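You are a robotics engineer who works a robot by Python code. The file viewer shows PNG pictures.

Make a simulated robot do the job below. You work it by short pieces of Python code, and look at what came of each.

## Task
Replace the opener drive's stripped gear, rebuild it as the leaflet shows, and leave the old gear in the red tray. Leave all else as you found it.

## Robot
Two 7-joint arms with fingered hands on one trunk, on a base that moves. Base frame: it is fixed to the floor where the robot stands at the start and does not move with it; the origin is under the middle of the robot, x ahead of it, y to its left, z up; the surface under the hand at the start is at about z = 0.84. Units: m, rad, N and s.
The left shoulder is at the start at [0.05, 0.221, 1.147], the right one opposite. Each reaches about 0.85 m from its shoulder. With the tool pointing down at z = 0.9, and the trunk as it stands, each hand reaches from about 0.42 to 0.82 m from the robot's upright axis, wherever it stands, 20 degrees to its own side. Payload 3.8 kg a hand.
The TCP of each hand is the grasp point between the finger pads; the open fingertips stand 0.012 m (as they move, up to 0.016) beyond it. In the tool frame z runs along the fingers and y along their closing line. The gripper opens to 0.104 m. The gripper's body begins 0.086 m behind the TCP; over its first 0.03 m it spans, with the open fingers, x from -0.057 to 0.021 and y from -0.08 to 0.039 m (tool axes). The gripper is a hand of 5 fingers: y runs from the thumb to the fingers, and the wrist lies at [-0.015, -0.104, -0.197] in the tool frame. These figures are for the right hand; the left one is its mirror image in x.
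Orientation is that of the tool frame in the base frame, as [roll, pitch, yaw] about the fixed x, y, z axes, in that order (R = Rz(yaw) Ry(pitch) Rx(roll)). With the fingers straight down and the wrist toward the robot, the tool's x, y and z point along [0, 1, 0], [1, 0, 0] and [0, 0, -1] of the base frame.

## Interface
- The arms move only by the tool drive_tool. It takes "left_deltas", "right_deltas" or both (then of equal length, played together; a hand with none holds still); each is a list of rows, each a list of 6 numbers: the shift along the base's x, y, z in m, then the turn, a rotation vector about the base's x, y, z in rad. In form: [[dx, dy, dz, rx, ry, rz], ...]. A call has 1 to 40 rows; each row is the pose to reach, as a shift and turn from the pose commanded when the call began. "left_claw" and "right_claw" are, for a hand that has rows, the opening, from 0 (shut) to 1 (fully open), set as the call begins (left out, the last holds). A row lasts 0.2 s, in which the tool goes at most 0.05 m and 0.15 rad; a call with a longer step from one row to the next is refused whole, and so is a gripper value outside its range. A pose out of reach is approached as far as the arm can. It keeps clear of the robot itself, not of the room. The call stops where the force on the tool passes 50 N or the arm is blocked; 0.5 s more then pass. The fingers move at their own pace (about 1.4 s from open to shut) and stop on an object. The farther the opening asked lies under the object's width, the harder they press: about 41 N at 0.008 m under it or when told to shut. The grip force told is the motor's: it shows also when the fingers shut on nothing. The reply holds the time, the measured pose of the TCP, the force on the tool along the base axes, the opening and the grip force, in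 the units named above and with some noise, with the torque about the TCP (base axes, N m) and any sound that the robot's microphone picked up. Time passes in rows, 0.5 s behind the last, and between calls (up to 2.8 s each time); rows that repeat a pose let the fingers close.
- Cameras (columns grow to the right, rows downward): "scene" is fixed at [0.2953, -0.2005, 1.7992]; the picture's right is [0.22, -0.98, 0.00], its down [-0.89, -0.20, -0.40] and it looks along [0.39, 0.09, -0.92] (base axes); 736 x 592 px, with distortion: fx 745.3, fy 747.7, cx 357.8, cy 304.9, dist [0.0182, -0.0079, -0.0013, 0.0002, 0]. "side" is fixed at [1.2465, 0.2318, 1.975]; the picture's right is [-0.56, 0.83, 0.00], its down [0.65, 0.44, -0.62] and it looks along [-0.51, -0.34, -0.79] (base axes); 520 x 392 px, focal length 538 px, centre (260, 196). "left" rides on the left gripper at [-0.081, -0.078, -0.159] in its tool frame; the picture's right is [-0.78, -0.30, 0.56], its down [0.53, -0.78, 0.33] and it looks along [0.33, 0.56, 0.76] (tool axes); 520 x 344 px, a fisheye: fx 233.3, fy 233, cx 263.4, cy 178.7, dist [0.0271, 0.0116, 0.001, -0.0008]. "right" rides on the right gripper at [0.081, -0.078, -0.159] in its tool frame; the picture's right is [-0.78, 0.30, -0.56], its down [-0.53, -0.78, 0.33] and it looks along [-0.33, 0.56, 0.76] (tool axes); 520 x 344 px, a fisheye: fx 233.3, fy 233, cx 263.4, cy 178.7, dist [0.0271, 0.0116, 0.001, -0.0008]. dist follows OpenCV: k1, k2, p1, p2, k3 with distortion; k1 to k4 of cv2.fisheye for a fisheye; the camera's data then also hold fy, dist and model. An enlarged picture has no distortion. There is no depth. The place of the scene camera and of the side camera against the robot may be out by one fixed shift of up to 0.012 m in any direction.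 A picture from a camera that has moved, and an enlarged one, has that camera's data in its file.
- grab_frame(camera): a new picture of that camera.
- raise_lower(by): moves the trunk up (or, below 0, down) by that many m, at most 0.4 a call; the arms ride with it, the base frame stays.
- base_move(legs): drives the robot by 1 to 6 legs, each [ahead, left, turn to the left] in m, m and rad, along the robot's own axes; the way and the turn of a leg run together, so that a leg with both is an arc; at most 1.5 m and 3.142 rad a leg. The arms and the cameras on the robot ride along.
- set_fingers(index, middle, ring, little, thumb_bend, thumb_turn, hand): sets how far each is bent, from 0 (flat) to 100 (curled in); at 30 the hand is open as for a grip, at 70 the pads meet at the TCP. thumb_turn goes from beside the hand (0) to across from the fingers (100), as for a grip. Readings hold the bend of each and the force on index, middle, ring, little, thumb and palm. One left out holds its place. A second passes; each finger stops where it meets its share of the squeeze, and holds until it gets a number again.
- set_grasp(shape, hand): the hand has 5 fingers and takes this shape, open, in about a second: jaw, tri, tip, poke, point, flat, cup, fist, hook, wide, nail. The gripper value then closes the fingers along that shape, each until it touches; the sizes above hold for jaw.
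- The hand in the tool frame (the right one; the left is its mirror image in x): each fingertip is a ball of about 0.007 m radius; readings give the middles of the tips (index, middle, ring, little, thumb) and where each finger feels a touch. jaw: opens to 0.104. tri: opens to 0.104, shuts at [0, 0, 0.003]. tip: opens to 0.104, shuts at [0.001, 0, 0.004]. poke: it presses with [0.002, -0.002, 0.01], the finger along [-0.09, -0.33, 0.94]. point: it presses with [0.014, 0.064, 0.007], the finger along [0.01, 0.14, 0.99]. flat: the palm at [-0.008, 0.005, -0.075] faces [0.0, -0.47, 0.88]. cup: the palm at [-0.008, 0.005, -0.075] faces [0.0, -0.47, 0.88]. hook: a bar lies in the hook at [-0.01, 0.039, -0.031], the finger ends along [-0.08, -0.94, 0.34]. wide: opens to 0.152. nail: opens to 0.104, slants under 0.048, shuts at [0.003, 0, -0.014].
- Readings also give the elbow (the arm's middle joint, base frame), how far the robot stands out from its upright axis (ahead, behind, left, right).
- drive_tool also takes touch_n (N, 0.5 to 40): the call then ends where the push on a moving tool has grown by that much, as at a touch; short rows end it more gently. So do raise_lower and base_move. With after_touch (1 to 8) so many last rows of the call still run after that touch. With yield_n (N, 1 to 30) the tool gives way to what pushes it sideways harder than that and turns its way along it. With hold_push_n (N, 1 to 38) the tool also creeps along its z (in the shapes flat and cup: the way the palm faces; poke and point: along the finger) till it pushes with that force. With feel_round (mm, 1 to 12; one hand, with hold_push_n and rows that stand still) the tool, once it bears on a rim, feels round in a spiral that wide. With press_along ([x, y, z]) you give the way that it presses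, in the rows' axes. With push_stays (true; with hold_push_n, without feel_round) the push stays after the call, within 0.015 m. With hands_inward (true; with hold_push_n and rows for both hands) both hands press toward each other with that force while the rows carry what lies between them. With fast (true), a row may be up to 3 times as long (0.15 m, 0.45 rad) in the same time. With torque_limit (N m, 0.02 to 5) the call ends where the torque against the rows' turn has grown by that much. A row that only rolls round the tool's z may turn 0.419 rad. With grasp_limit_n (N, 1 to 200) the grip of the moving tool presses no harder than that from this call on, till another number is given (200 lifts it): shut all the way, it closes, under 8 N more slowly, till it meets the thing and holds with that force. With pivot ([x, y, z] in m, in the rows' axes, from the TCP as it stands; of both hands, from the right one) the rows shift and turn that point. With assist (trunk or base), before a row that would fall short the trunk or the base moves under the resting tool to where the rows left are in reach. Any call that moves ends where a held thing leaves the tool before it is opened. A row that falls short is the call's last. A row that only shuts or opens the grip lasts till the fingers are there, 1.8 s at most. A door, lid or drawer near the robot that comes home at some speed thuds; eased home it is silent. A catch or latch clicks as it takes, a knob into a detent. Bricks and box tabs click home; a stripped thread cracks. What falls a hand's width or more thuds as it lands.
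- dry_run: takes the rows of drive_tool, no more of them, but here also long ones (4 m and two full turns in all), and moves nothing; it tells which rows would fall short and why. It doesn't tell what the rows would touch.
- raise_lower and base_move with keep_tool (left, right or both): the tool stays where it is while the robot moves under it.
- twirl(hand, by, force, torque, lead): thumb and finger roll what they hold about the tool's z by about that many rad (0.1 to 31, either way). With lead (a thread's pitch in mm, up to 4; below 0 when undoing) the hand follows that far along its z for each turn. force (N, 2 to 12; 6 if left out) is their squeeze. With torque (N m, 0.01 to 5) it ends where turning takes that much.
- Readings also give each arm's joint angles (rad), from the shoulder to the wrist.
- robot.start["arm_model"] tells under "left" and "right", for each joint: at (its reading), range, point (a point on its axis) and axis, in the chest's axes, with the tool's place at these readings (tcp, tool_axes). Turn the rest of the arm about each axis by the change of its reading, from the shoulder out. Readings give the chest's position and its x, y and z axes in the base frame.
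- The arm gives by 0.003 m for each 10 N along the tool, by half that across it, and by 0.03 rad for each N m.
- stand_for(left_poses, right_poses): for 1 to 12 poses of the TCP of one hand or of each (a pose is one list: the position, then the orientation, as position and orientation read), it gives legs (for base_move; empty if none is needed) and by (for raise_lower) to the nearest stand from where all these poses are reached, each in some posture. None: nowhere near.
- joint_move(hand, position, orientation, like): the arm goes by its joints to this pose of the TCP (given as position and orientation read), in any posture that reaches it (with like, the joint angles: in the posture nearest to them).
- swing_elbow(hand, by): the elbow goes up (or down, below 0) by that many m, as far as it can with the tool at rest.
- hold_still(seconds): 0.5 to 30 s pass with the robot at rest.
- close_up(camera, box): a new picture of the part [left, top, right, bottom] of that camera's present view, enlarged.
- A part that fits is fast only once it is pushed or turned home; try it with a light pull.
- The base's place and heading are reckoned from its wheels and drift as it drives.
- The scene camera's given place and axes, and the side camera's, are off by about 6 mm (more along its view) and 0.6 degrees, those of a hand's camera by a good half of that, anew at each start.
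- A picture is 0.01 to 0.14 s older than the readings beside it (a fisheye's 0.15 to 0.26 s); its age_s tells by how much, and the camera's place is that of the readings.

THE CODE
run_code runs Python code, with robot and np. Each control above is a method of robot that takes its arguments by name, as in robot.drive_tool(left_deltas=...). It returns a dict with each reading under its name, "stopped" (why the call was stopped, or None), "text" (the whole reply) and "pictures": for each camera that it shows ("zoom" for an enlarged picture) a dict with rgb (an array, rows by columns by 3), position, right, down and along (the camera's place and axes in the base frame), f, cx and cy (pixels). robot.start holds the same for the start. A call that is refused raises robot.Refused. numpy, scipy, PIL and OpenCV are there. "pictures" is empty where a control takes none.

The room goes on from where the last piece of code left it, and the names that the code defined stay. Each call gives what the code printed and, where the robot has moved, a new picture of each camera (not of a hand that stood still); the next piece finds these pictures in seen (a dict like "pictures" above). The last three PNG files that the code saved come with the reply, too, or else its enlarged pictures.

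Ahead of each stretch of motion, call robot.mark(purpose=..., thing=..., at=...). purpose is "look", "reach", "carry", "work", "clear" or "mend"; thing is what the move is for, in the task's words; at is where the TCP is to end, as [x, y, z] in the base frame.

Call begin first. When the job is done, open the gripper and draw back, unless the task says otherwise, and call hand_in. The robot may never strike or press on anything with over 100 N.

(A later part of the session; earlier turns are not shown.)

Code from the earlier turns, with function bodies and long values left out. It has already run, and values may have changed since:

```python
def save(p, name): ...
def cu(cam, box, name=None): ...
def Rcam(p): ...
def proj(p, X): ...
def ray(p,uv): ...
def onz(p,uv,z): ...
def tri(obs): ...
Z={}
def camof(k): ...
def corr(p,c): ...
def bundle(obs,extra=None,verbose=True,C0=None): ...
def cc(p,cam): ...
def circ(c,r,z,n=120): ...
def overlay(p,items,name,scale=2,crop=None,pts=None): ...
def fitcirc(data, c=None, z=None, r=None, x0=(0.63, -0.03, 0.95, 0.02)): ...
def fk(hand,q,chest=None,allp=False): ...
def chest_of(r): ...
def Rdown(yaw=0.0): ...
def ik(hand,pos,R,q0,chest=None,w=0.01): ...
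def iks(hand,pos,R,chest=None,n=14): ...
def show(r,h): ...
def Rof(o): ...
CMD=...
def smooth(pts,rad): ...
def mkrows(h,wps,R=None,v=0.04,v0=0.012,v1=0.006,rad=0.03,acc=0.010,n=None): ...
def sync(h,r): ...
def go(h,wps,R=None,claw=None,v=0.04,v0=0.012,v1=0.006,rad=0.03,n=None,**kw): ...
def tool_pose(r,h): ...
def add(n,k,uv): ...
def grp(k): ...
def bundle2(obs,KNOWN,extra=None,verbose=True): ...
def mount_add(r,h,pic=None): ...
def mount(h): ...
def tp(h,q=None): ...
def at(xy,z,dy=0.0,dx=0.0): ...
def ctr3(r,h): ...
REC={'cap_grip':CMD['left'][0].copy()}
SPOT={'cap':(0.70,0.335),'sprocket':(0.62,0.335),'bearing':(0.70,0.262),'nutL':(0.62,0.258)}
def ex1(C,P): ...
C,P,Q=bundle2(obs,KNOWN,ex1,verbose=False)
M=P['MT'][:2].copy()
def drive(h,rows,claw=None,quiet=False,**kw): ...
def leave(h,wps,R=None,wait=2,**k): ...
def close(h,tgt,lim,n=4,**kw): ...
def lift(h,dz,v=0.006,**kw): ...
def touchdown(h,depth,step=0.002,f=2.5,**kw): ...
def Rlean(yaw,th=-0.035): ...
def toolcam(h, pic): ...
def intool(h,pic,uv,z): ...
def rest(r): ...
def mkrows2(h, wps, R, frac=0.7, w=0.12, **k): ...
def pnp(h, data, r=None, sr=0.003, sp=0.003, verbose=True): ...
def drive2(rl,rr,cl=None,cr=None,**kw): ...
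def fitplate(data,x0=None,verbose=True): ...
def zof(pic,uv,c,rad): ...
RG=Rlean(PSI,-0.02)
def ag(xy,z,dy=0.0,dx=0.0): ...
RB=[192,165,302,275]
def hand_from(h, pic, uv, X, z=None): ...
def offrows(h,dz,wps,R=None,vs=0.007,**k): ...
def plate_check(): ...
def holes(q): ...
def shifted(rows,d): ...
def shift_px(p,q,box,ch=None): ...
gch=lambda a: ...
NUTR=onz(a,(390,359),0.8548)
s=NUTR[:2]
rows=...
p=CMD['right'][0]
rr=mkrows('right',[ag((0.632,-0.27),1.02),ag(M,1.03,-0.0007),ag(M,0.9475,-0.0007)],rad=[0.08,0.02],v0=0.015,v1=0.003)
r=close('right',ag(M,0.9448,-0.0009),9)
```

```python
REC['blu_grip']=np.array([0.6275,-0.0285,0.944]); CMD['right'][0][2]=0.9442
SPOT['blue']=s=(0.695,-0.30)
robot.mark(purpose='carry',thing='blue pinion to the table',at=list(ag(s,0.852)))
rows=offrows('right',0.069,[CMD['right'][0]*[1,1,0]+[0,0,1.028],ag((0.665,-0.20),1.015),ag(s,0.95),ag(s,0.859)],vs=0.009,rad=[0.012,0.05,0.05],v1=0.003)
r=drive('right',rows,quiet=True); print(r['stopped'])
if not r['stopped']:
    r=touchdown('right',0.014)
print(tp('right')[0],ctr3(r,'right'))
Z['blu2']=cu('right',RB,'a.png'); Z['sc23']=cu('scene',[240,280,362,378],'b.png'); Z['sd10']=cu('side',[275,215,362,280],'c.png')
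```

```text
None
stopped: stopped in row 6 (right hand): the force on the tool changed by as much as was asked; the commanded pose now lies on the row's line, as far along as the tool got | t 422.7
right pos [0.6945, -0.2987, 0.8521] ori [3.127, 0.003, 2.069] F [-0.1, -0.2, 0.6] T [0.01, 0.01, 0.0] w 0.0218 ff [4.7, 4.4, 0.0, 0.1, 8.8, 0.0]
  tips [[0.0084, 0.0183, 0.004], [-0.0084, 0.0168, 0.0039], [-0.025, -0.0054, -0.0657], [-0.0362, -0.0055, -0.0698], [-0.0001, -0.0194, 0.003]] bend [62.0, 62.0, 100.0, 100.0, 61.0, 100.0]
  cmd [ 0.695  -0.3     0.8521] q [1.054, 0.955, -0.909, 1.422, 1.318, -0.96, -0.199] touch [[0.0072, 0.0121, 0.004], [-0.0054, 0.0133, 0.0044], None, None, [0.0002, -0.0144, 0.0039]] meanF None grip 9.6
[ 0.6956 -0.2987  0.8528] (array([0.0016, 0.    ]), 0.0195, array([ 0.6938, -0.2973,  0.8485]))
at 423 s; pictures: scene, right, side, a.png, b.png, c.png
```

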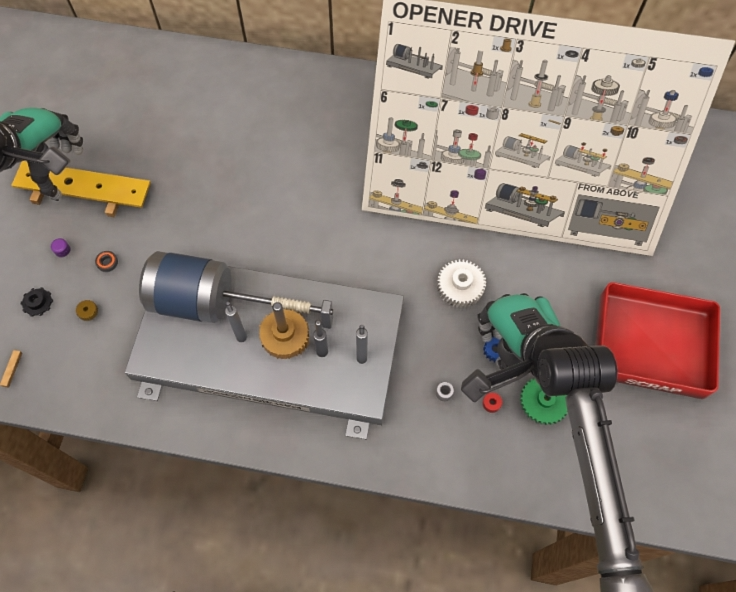

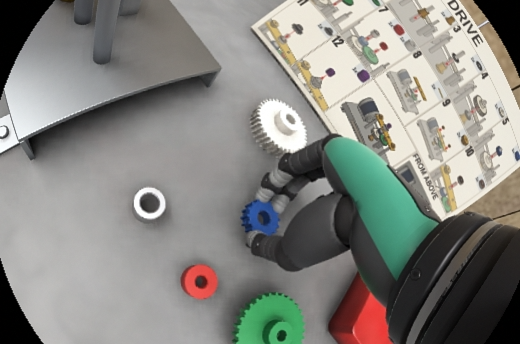

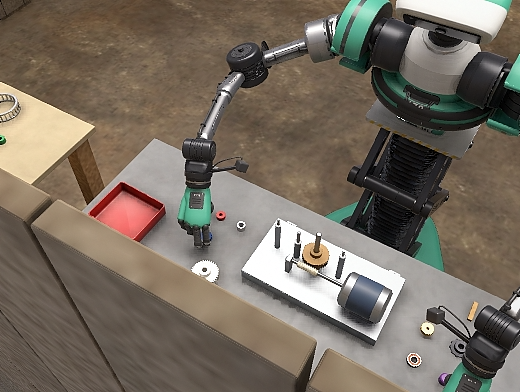

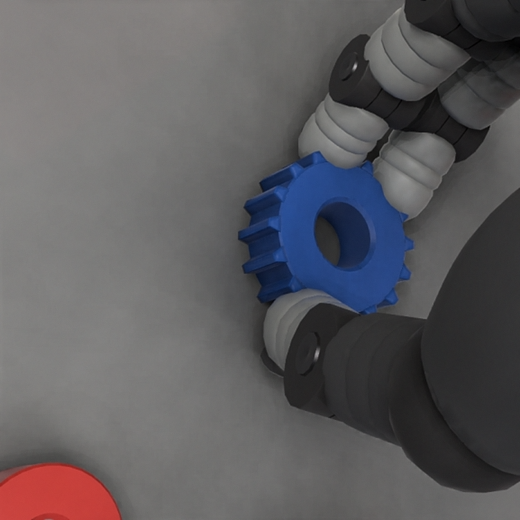

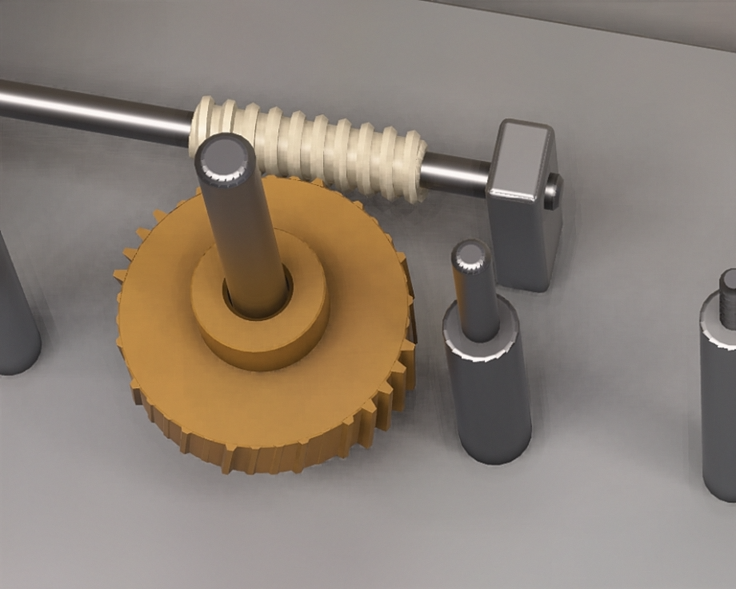

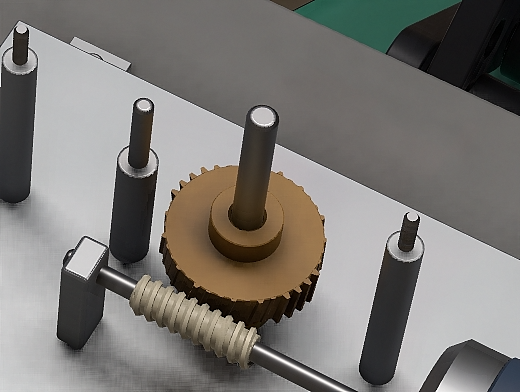

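```python
REC['blu_park']=CMD['right'][0].copy()
s=SPOT['blue']
robot.mark(purpose='reach',thing='stripped old gear',at=list(ag(M,0.933)))
rr=leave('right',[ag(s,0.95),ag((0.665,-0.20),1.02),ag(M,1.03,-0.0007),ag(M,0.948,-0.0007)],rad=[0.05,0.05,0.02],v0=0.008,v1=0.005)
r=drive('right',rr,claw=0.040,quiet=True)
r=drive('right',[[0,0,-z,0,0,0] for z in (0.004,0.008,0.011,0.013,0.0145)],touch_n=2)
print(tp('right')[0])
Z['old0']=cu('right',RB,'a.png'); cu('side',[270,195,357,280],'b.png');
```

```text
stopped: None | t 429.2
right pos [0.6262, -0.0276, 0.9341] ori [3.127, 0.005, 2.068] F [-0.8, 0.1, 0.5] T [0.0, -0.01, -0.01] w 0.0384 ff [0.1, 0.1, 0.0, 0.1, 0.0, 0.0]
  tips [[0.0085, 0.0266, 0.0043], [-0.0083, 0.0273, 0.0036], [-0.025, -0.0073, -0.0563], [-0.0364, -0.0088, -0.0619], [-0.0001, -0.0291, 0.0034]] bend [55.0, 54.0, 95.0, 97.0, 56.0, 100.0]
  cmd [ 0.627  -0.0282  0.9335] q [1.272, 0.59, -1.108, 1.812, 0.888, -1.293, 0.593] touch None meanF None grip 0.1
[ 0.6272 -0.0268  0.9339]
at 429 s; pictures: scene, right, side, a.png, b.png
```

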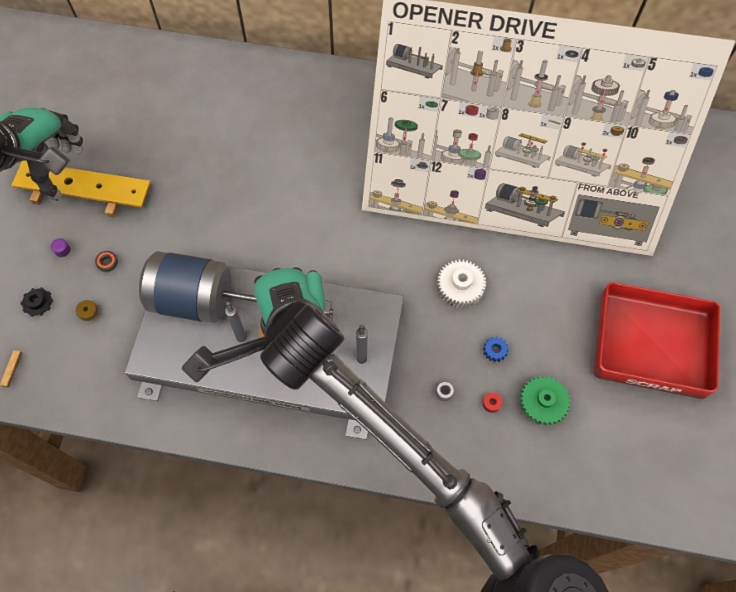

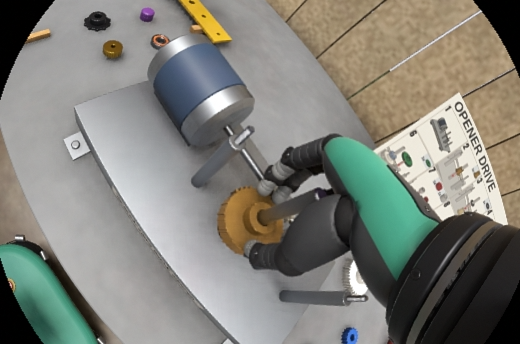

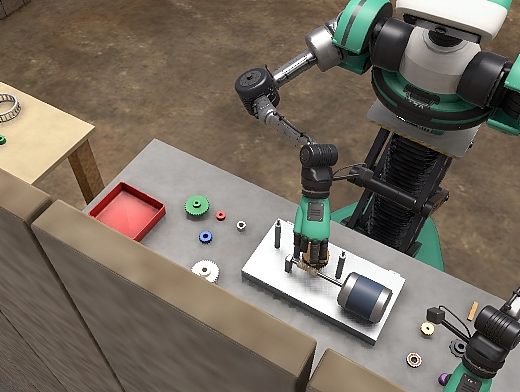

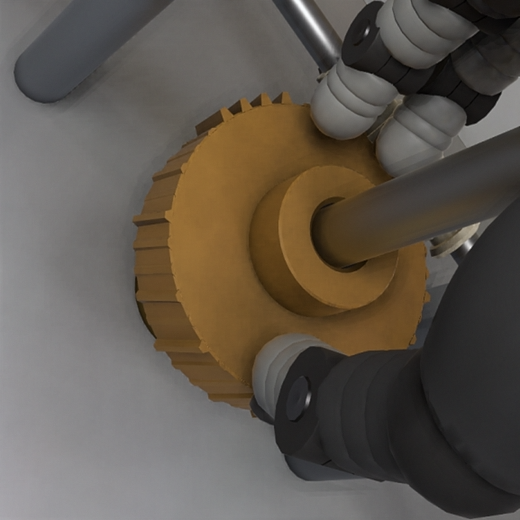

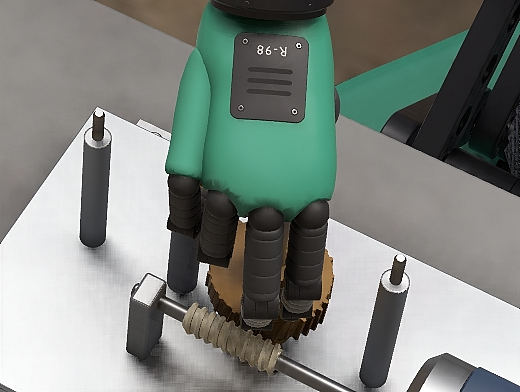

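```python
r=drive('right',[[0.0004,0,0,0,0,0]]*4,claw=0.0,grasp_limit_n=10)
mount_add(r,'right'); print(tp('right')[0],ctr3(r,'right'))
Z['old1']=cu('right',RB,'a.png')
if ctr3(r,'right')[1]<0.0215:
    REC['old_grip']=CMD['right'][0].copy()
    robot.mark(purpose='carry',thing='stripped old gear off the shaft into the red tray',at=[0.745,-0.505,0.875])
    r=lift('right',0.045,v=0.005,touch_n=6)
    Z['old2']=cu('right',RB,'b.png'); cu('side',[270,195,357,280],'c.png')
    print(shift_px(Z['old1'],Z['old2'],(245,185,300,310)))
```

```text
stopped: None | t 431.1
right pos [0.6265, -0.0279, 0.9341] ori [3.127, 0.005, 2.068] F [-0.7, 1.3, 0.0] T [-0.03, 0.0, 0.04] w 0.0194 ff [4.9, 3.6, 0.0, 0.0, 9.1, 0.1]
  tips [[0.0087, 0.0166, 0.0038], [-0.009, 0.017, 0.0035], [-0.0245, -0.0071, -0.0627], [-0.0362, -0.0072, -0.0683], [0.0, -0.0181, 0.0025]] bend [62.0, 62.0, 100.0, 100.0, 63.0, 100.0]
  cmd [ 0.6274 -0.0282  0.9335] q [1.272, 0.59, -1.108, 1.81, 0.89, -1.292, 0.592] touch [[0.0086, 0.0119, 0.0043], [-0.0059, 0.0131, 0.0044], None, None, [-0.0011, -0.0137, 0.0022]] meanF [-0.62, 0.61, 0.33] grip 9.6
[ 0.6274 -0.0272  0.934 ] (array([-0.0005,  0.0005]), 0.0186, array([ 0.6272, -0.0281,  0.9308]))
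stopped: None | t 433.7
right pos [0.626, -0.0285, 0.9781] ori [3.127, 0.005, 2.068] F [-1.3, 1.3, -1.5] T [0.02, 0.01, 0.02] w 0.0198 ff [5.3, 3.6, 0.1, 0.0, 8.8, 0.1]
  tips [[0.0096, 0.0164, 0.0047], [-0.009, 0.017, 0.0035], [-0.025, -0.0051, -0.0649], [-0.0368, -0.0057, -0.0707], [-0.0008, -0.0191, 0.0027]] bend [62.0, 62.0, 100.0, 100.0, 62.0, 100.0]
  cmd [ 0.6274 -0.0282  0.9785] q [1.34, 0.571, -1.059, 1.806, 0.953, -1.377, 0.579] touch [[0.0077, 0.0117, 0.0046], [-0.0055, 0.0129, 0.0042], None, None, [-0.0028, -0.0131, 0.0034]] meanF None grip 9.8
(array([1.93, 5.13], dtype=float32), 0.964)
at 434 s; pictures: scene, right, side, a.png, b.png, c.png
```

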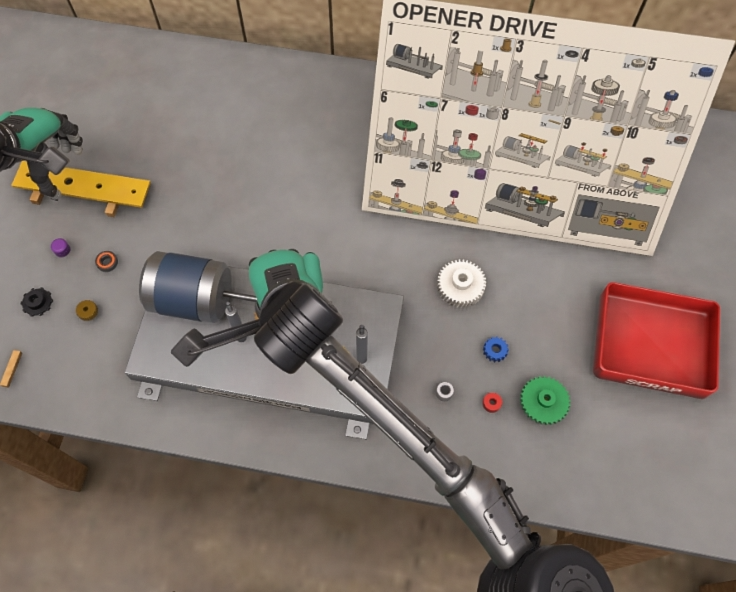

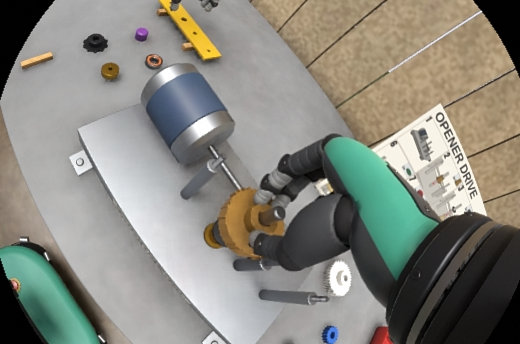

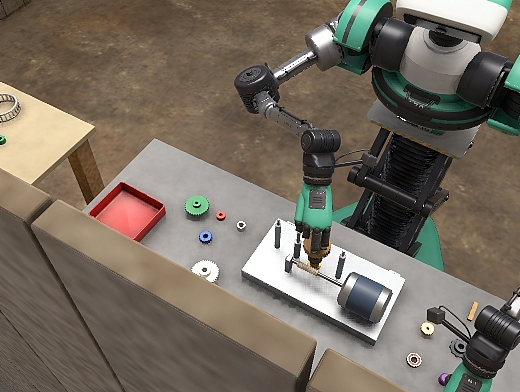

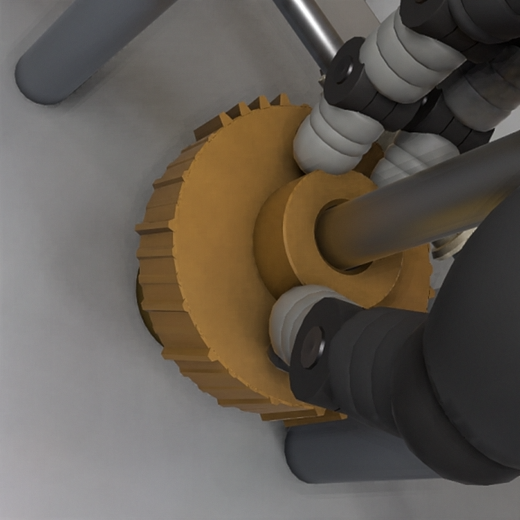

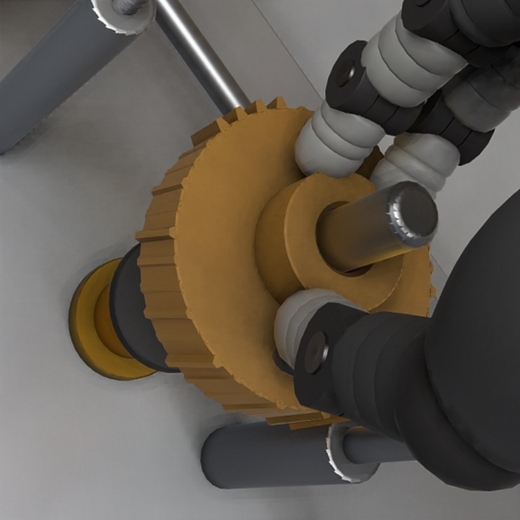

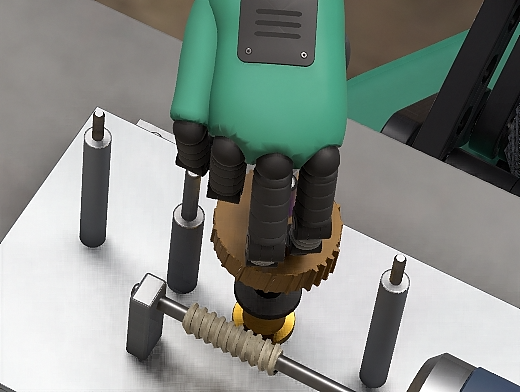

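```python
a=cc(Z['sc7'],'scene')
print([onz(a,uv,0.876) for uv in [(140,36),(658,132),(650,550),(96,442)]], [onz(a,uv,0.842) for uv in [(133,97),(600,190)]])
s=(0.748,-0.505)
d=(-0.0003,0.0006); CMD['right'][0][:2]+=d
rows=offrows('right',0.056,[CMD['right'][0]*[1,1,0]+[0,0,1.046],(0.68,-0.25,1.03),(s[0],s[1],0.98),(s[0],s[1],0.881)],R=Rlean(-0.2,-0.02),vs=0.008,rad=[0.01,0.08,0.06],v1=0.003)
CMD['right'][0][:2]-=d
rows=shifted(rows,d); print(len(rows),robot.dry_run(right_deltas=rows)['text'])
r=drive('right',rows,quiet=True); print(r['stopped'])
if not r['stopped']:
    r=touchdown('right',0.018)
Z['old3']=cu('right',RB,'a.png'); Z['sc24']=cu('scene',[240,280,362,378],'b.png'); Z['sd11']=cu('side',[275,215,362,280],'c.png')
```

```text
[array([ 0.8113, -0.4298,  0.876 ]), array([ 0.8143, -0.5752,  0.876 ]), array([ 0.6886, -0.5779,  0.876 ]), array([ 0.6855, -0.43  ,  0.876 ])] [array([ 0.8096, -0.4382,  0.842 ]), array([ 0.8105, -0.5733,  0.842 ])]
27 every row is in reach
right fingertips at the last pose, as now bent (base frame): [[0.766, -0.5, 0.878], [0.763, -0.517, 0.878], [0.737, -0.528, 0.947], [0.735, -0.54, 0.953], [0.729, -0.502, 0.878]]
None
stopped: stopped in row 6 (right hand): the force on the tool changed by as much as was asked; the commanded pose now lies on the row's line, as far along as the tool got | t 441.2
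right pos [0.7482, -0.5054, 0.8739] ori [3.126, 0.005, 1.366] F [-0.1, -0.7, -0.3] T [0.0, 0.02, -0.02] w 0.0207 ff [6.3, 5.2, 0.1, 0.1, 9.6, 0.0]
  tips [[0.0091, 0.0159, 0.002], [-0.0082, 0.0176, 0.0042], [-0.0245, -0.0046, -0.0659], [-0.0368, -0.0057, -0.0707], [-0.0006, -0.0181, 0.0034]] bend [63.0, 62.0, 100.0, 100.0, 63.0, 100.0]
  cmd [ 0.748  -0.505   0.8739] q [1.239, 0.895, -0.897, 0.894, 1.087, -0.949, 0.117] touch [[0.0073, 0.0123, 0.0039], [-0.0049, 0.0141, 0.0025], None, None, [-0.0012, -0.0131, 0.0038]] meanF None grip 10.0
at 441 s; pictures: scene, right, side, a.png, b.png, c.png
```

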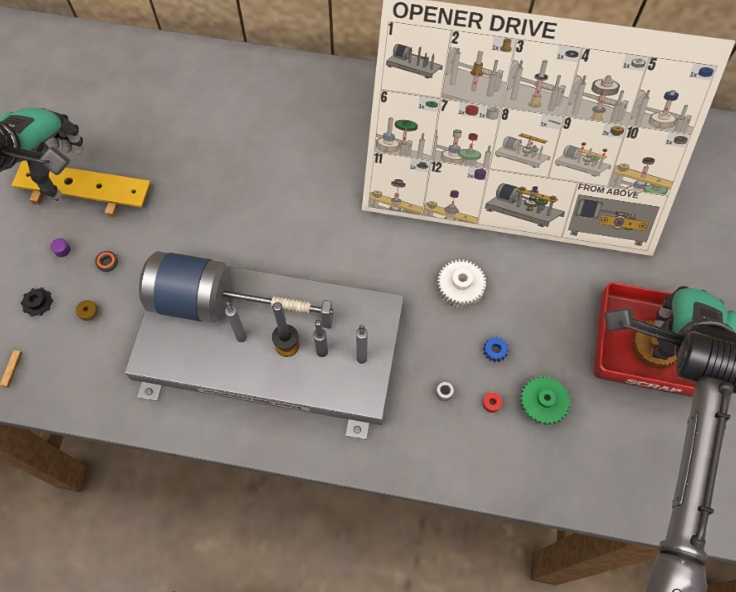

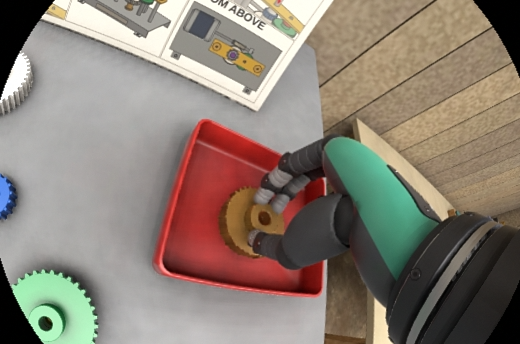

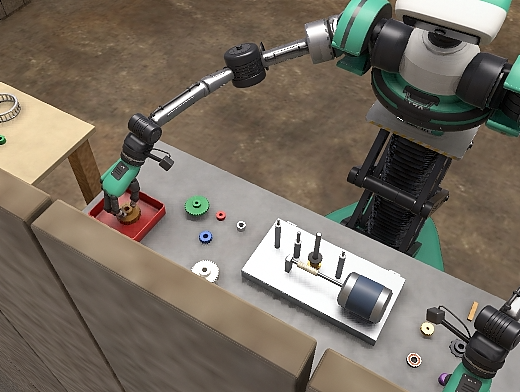

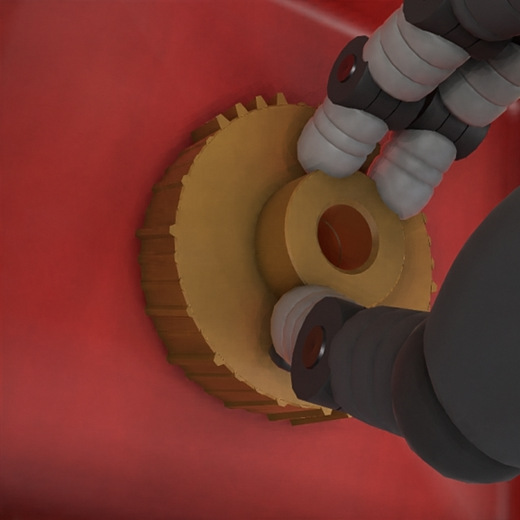

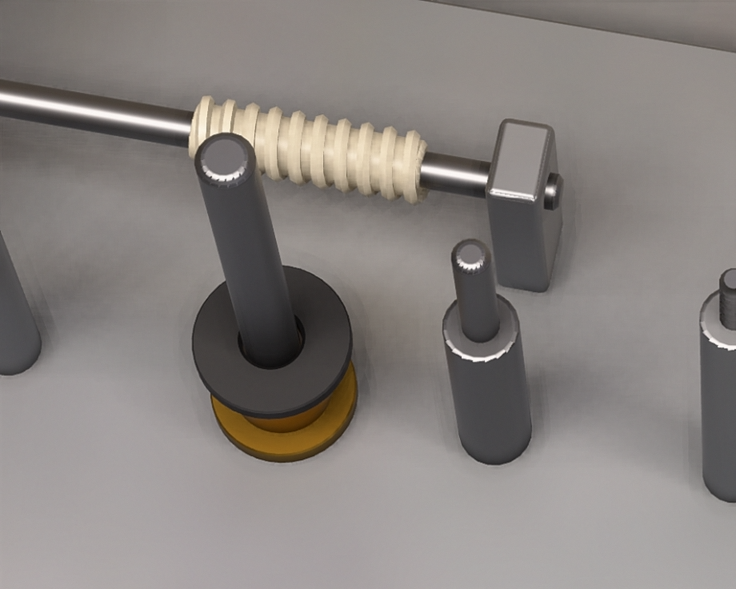

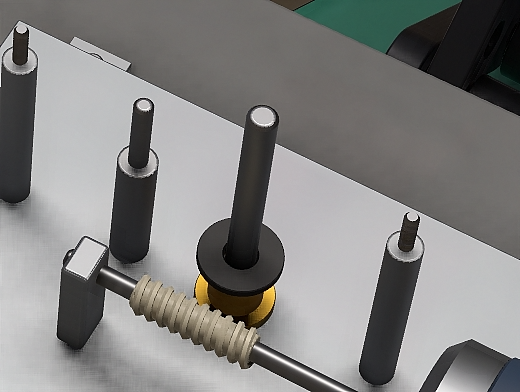

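```python
G=P['G'][:2].copy(); print(P['G'], onz(cc(Z['sc5'],'scene'),(367,254),0.8675))
robot.mark(purpose='reach',thing='new white gear',at=list(ag(G,0.8695)))
p=CMD['right'][0].copy()
rows=mkrows2('right',[p+[0,0,0.07],(0.765,-0.36,0.95),ag(G,0.94,-0.0007),ag(G,0.876,-0.0007)],RG,frac=1.0,rad=[0.03,0.05,0.04],v0=0.008,v1=0.003)
# turn only once the hand is out of the tray, and finish before the last descent
N=len(rows); rv=np.array(rows[-1][3:]); f=np.clip((np.arange(1,N+1)-3)/(N-6),0,1); f=f*f*(3-2*f)
rows=[[0,0,0.0005,0,0,0],[0,0,0.001,0,0,0]]+[r_[:3]+[float(x) for x in rv*ff] for r_,ff in zip(rows,f)]
print(len(rows),robot.dry_run(right_deltas=rows)['text'])
r=drive('right',rows,claw=0.038)
print(tp('right')[0])
Z['new0']=cu('right',RB,'a.png'); cu('scene',[590,275,736,400],'b.png')
```

```text
[ 0.7792 -0.236   0.8668] [ 0.7788 -0.236   0.8675]
15 every row is in reach
right fingertips at the last pose, as now bent (base frame): [[0.788, -0.221, 0.873], [0.798, -0.235, 0.872], [0.786, -0.261, 0.941], [0.791, -0.272, 0.946], [0.763, -0.245, 0.872]]
stopped: None | t 445.4
right pos [0.7777, -0.2364, 0.8744] ori [3.125, 0.005, 2.069] F [-0.6, -0.5, 0.7] T [-0.01, -0.01, -0.03] w 0.0363 ff [0.0, 0.1, 0.1, 0.1, 0.0, 0.0]
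  tips [[0.0088, 0.0246, 0.0043], [-0.0076, 0.0257, 0.004], [-0.0251, -0.0067, -0.0547], [-0.0365, -0.0088, -0.0619], [-0.0005, -0.0267, 0.0025]] bend [56.0, 55.0, 95.0, 96.0, 57.0, 100.0]
  cmd [ 0.7786 -0.2364  0.876 ] q [1.257, 0.592, -0.909, 1.021, 1.204, -1.037, -0.265] touch None meanF None grip 0.0
[ 0.7775 -0.2379  0.8757]
at 445 s; pictures: scene, right, side, a.png, b.png
```

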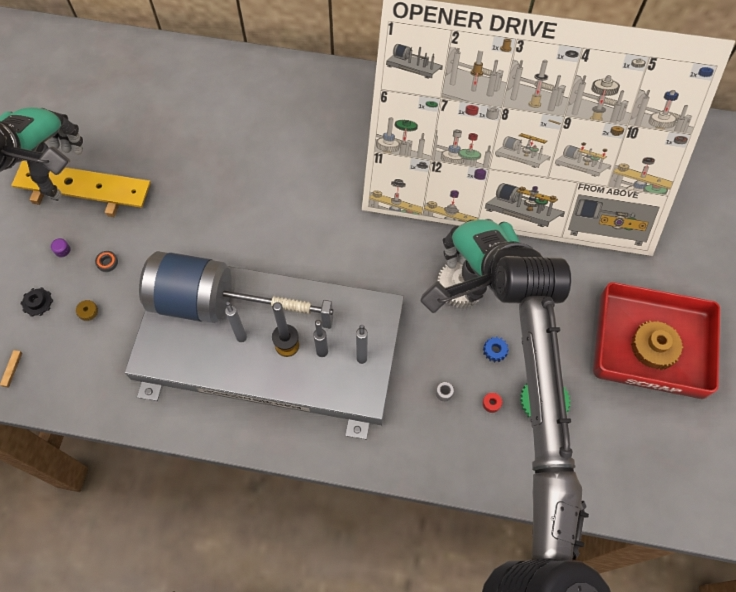

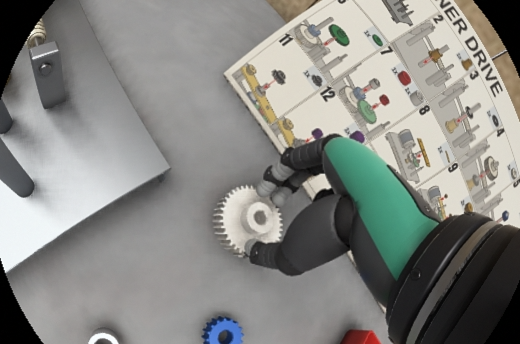

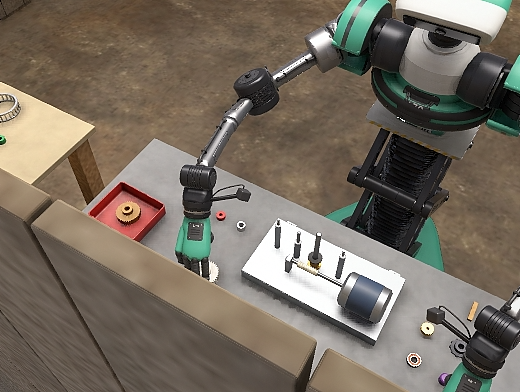

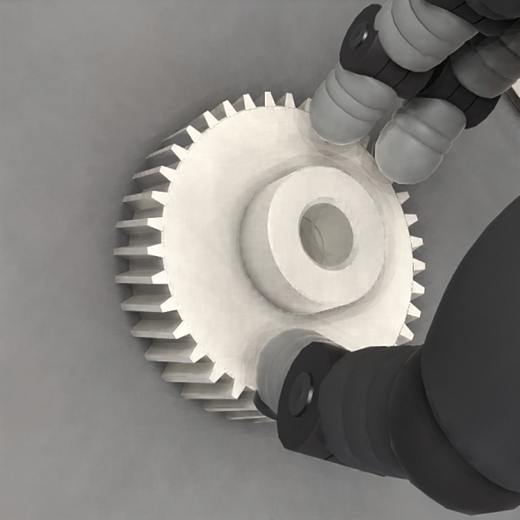

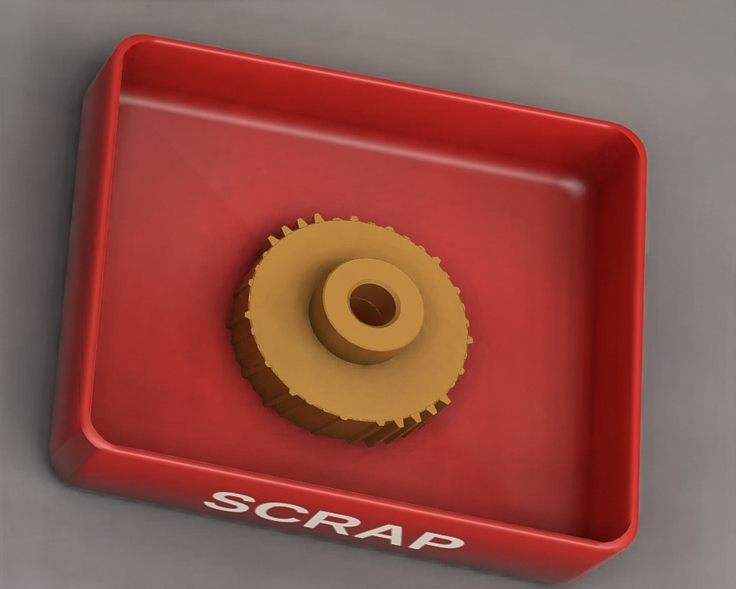

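```python
tgt=ag(G,0.870,-0.0005,0.0007)
r=drive('right',mkrows('right',[tgt],v=0.004,v0=0.004,v1=0.003),quiet=True)
r=drive('right',[[0]*6]*3,claw=0.0,grasp_limit_n=10)
mount_add(r,'right'); print(tp('right')[0],ctr3(r,'right'))
Z['new1']=cu('right',RB,'a.png')
```

```text
stopped: None | t 447.8
right pos [0.7789, -0.2372, 0.8698] ori [3.125, 0.003, 2.069] F [0.4, 0.1, -0.5] T [0.02, -0.02, -0.02] w 0.021 ff [4.7, 4.5, 0.1, 0.0, 9.1, 0.1]
  tips [[0.0091, 0.0183, 0.0035], [-0.0094, 0.0185, 0.0034], [-0.0246, -0.0075, -0.0607], [-0.0361, -0.0083, -0.067], [0.0, -0.0169, 0.0026]] bend [61.0, 62.0, 99.0, 100.0, 63.0, 100.0]
  cmd [ 0.7785 -0.2357  0.87  ] q [1.25, 0.585, -0.909, 1.009, 1.203, -1.026, -0.272] touch [[0.0056, 0.0143, 0.004], [-0.0071, 0.0142, 0.0049], None, None, [0.0, -0.0123, 0.0033]] meanF [0.01, -0.02, 0.52] grip 10.0
[ 0.7789 -0.2367  0.8692] (array([-0.0003,  0.002 ]), 0.0189, array([ 0.7808, -0.2365,  0.8667]))
at 448 s; pictures: scene, right, side, a.png
```

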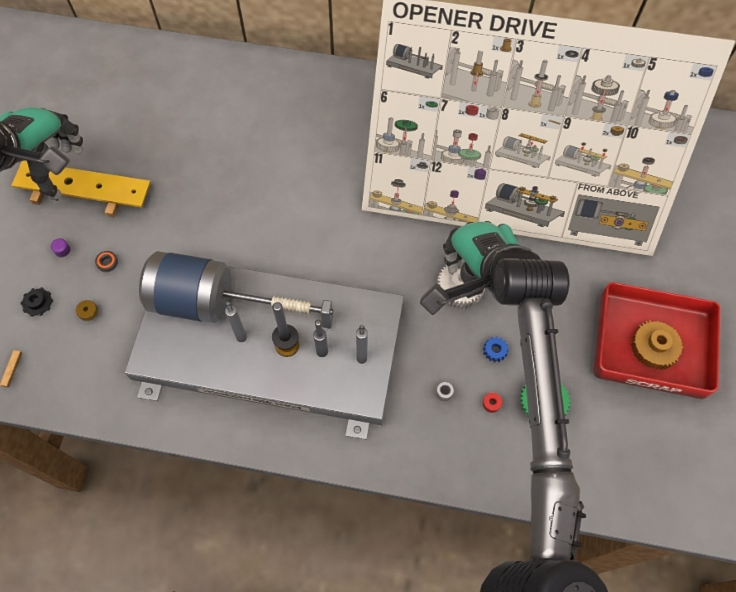

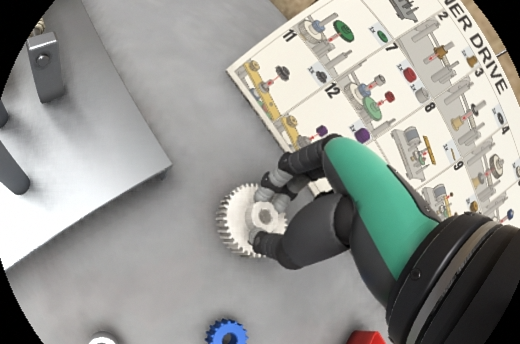

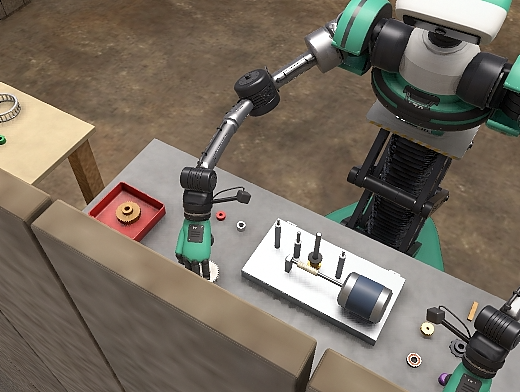

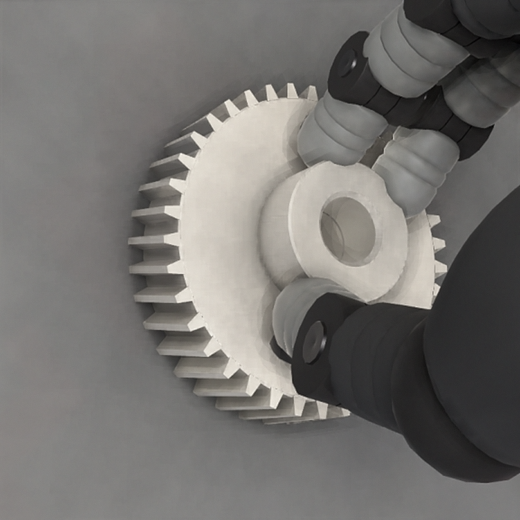

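```python
def tool_dir(h): return CMD[h][1].T@np.array([0,0,-1.0])
def part_off(h,pic,uv,ztop):
    # world-aligned offset from the TCP to the part's top centre, seen at uv, ztop under the TCP
    o,d=ray(toolcam(h,pic),uv); R0=CMD[h][1]; o=R0@o; d=R0@d
    return o+d*(-ztop-o[2])/d[2]
po=part_off('right',Z['new1'],(349,230),0.002); print(po, part_off('right',Z['old1'],(344,238),0.002))
CMD['right'][0]=np.array([0.7787,-0.2363,0.8697])
robot.mark(purpose='carry',thing='new gear onto the main shaft (step 4)',at=list(at(M-po[:2],0.934)))
t=M-po[:2]
rows=offrows('right',0.012,[CMD['right'][0]*[1,1,0]+[0,0,0.97],(0.69,-0.13,1.045),at(t,1.045),at(t,1.036)],vs=0.008,rad=[0.06,0.05,0.012],v1=0.002)
rows+=[rows[-1]]
r=drive('right',rows)
print(tp('right')[0])
Z['new2']=cu('right',RB,'a.png'); Z['new2b']=cu('right',[130,140,300,310],'b.png'); cu('side',[270,180,370,270],'c.png')
def pred(h,pic,names):
    p0,R0=CMD[h]; tc=toolcam(h,pic)
    print({n:np.round(proj(tc,R0.T@(P[n]-p0))[0],1).tolist() for n in names})
pred('right',Z['new2b'],['NL','NR','ID','MT']); pred('right',Z['new2'],['NL','NR','ID','MT'])
```

```text
[ 0.0015  0.0009 -0.002 ] [-0.0005  0.0003 -0.002 ]
stopped: None | t 451.4
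right pos [0.6261, -0.0276, 1.0359] ori [3.127, 0.004, 2.069] F [0.4, 0.2, 0.3] T [0.01, -0.02, -0.01] w 0.0209 ff [4.4, 4.5, 0.0, 0.0, 8.8, 0.0]
  tips [[0.0091, 0.0183, 0.0035], [-0.0094, 0.0185, 0.0034], [-0.0251, -0.0048, -0.0651], [-0.0373, -0.007, -0.0697], [-0.0005, -0.0169, 0.0029]] bend [62.0, 62.0, 100.0, 100.0, 62.0, 100.0]
  cmd [ 0.6261 -0.0287  1.036 ] q [1.454, 0.543, -1.016, 1.784, 1.042, -1.475, 0.574] touch [[0.006, 0.0139, 0.0042], [-0.0065, 0.0141, 0.0036], None, None, [0.0, -0.0118, 0.0035]] meanF None grip 10.0
[ 0.626  -0.0277  1.0347]
{'NL': [254.6, 110.4], 'NR': [486.4, 431.5], 'ID': [397.9, 330.2], 'MT': [366.9, 227.2]}
{'NL': [56.6, 64.3], 'NR': [460.5, 623.9], 'ID': [306.3, 447.3], 'MT': [252.2, 267.8]}
at 451 s; pictures: scene, right, side, a.png, b.png, c.png
```

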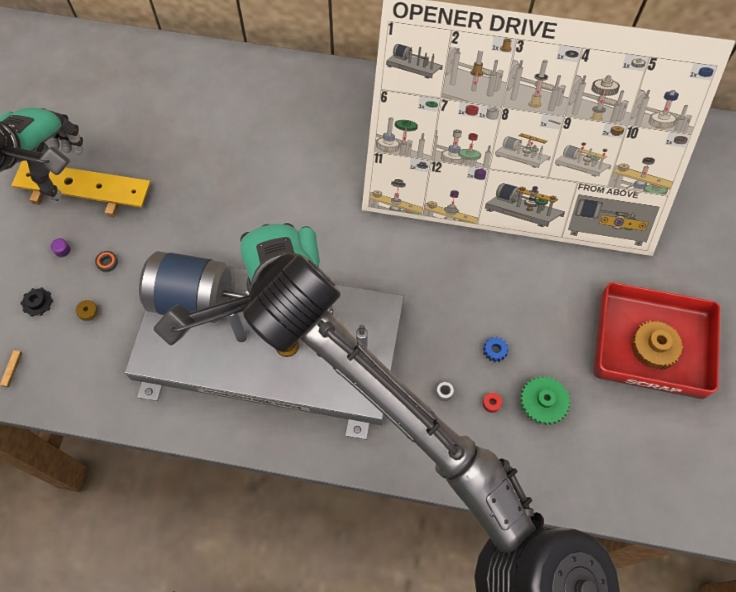

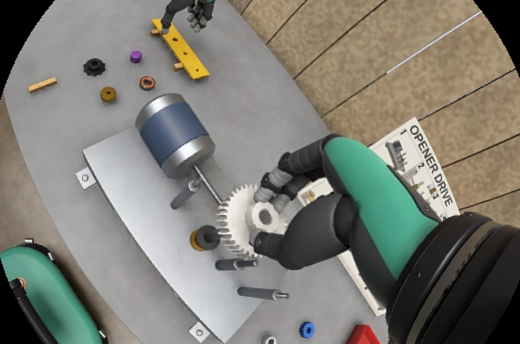

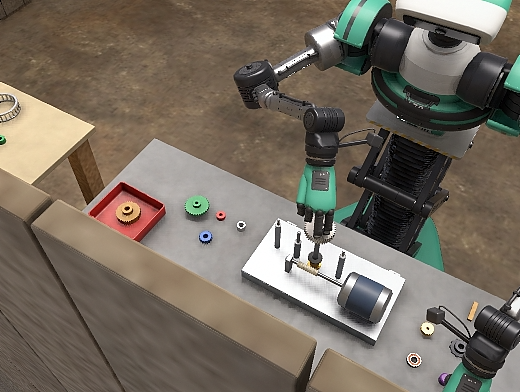

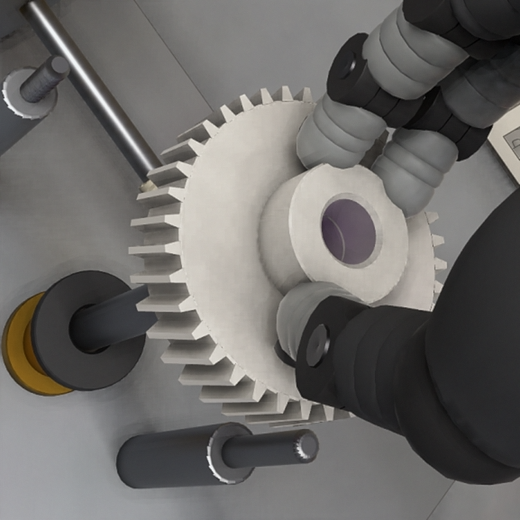

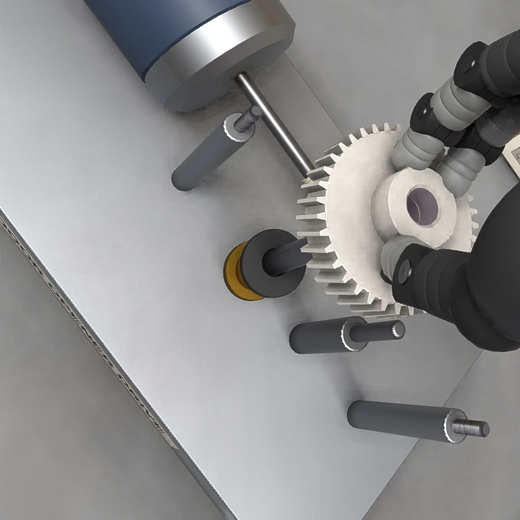

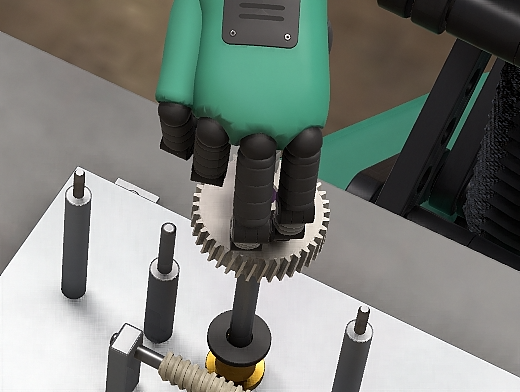

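```python
d=[(Z['new2'],P['NL'],(61,65)),(Z['new2'],P['ID'],(308,445)),(Z['new2b'],P['NR'],(486,429)),(Z['new2b'],P['NL'],(257,111)),(Z['new2b'],P['ID'],(399,329))]
pp,RR=pnp('right',d,sp=0.0012)
print(shift_px(Z['new1'],Z['new2'],(300,180,395,280)),shift_px(Z['new1'],Z['new2'],(165,130,230,330)))
tc=toolcam('right',Z['new2'])
def wcam(h,pic,pose):
    q=dict(toolcam(h,pic)); pp,RR=pose
    q['position']=pp+RR@q['position']
    for x in('right','down','along'): q[x]=RR@q[x]
    return q
wc=wcam('right',Z['new2'],(pp,RR))
top=onz(wc,(349,231),pp[2]-0.002); print('hub top',top,'M',M)
zt=pp[2]-0.002
overlay(wc,[circ(top,0.0074,zt),circ(top,0.0139,zt),circ(top,0.0305,zt-0.012),circ(top,0.0338,zt-0.012),circ(top,0.0338,zt-0.028),circ(M,0.017,0.9035)],'a.png')
```

```text
pnp pos [ 0.6248 -0.0283  1.0372] d [-0.0014  0.0004  0.0012 -0.0009  0.0004  0.0003] res [-0.4 -0.1  0.   0.1  0.7  0.4 -0.  -0.3 -0.1 -0.1]
(array([1.06, 2.2 ], dtype=float32), 0.964) (array([-0.11,  8.39], dtype=float32), 0.945)
hub top [ 0.6262 -0.0276  1.0352] M [ 0.6276 -0.0278]
at 451 s; pictures: a.png
```

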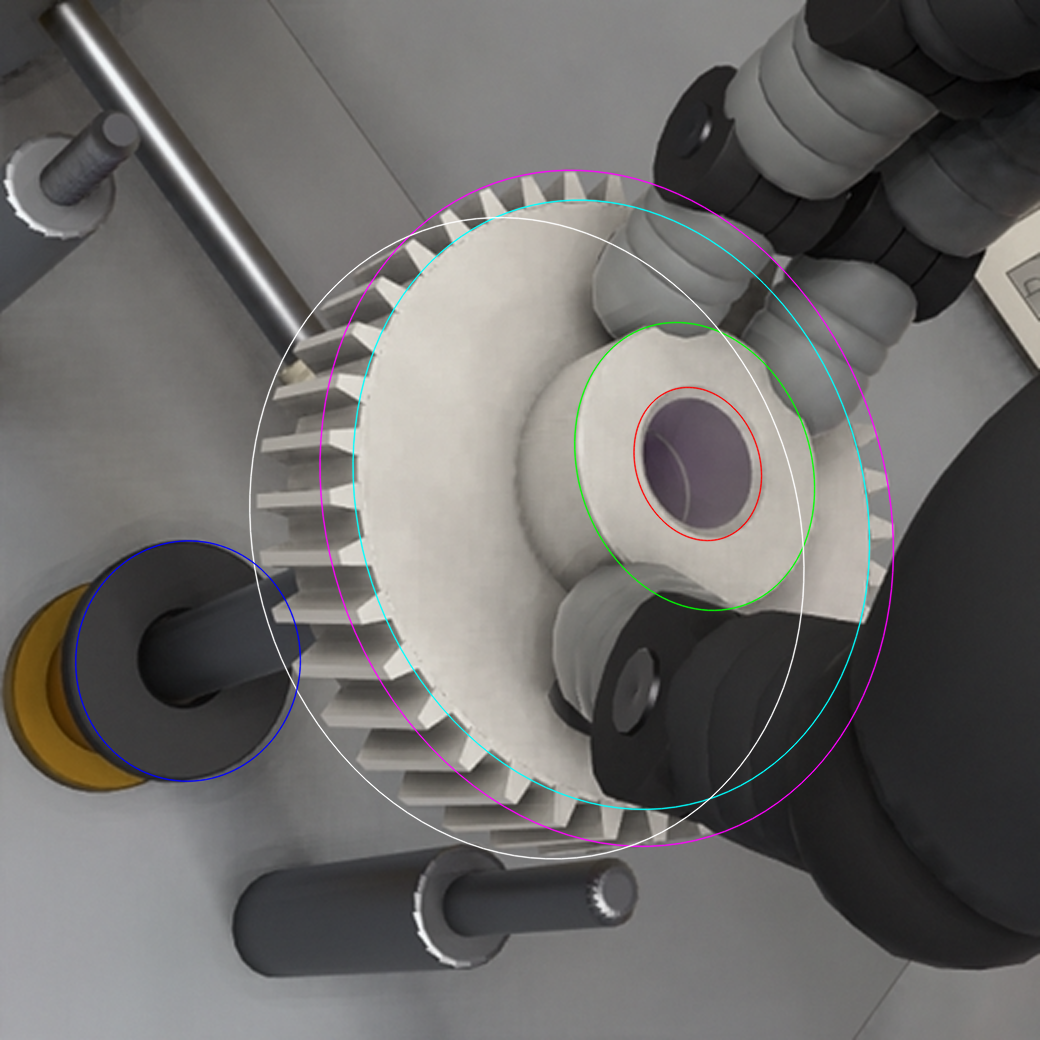

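```python
def insert(h,dxy,depth,first=0.016,f=3.5,step=0.005,**kw):
    zs=[0.002,0.005]; z=0.005
    while z<depth-1e-6:
        z=min(depth,z+(0.003 if z<first else (step if z<depth-0.012 else 0.002))); zs.append(z)
    return drive(h,[[float(dxy[0]),float(dxy[1]),-float(z),0,0,0] for z in zs],touch_n=f,**kw)
r=insert('right',(0.0012,-0.0002),0.107)
print(tp('right')[0])
Z['new3']=cu('right',RB,'a.png'); cu('side',[270,195,357,280],'b.png')
```

```text
stopped: stopped in row 27 (right hand): the force on the tool changed by as much as was asked; the commanded pose now lies on the row's line, as far along as the tool got | t 457.5
right pos [0.6272, -0.0269, 0.9317] ori [3.129, 0.004, 2.068] F [-1.8, -0.5, 1.0] T [0.02, -0.01, 0.0] w 0.0196 ff [5.4, 4.7, 0.0, 0.1, 10.0, 0.0]
  tips [[0.0081, 0.0168, 0.004], [-0.0096, 0.0172, 0.0029], [-0.0248, -0.0037, -0.0651], [-0.0373, -0.007, -0.0697], [-0.0018, -0.0173, 0.0027]] bend [62.0, 62.0, 100.0, 100.0, 63.0, 100.0]
  cmd [ 0.6273 -0.0289  0.9317] q [1.285, 0.593, -1.115, 1.813, 0.895, -1.293, 0.597] touch [[0.0062, 0.0134, 0.0038], [-0.0069, 0.0127, 0.0028], None, None, [0.0001, -0.0123, 0.0041]] meanF None grip 10.0
[ 0.627  -0.0287  0.9322]
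at 457 s; pictures: scene, right, side, a.png, b.png
```

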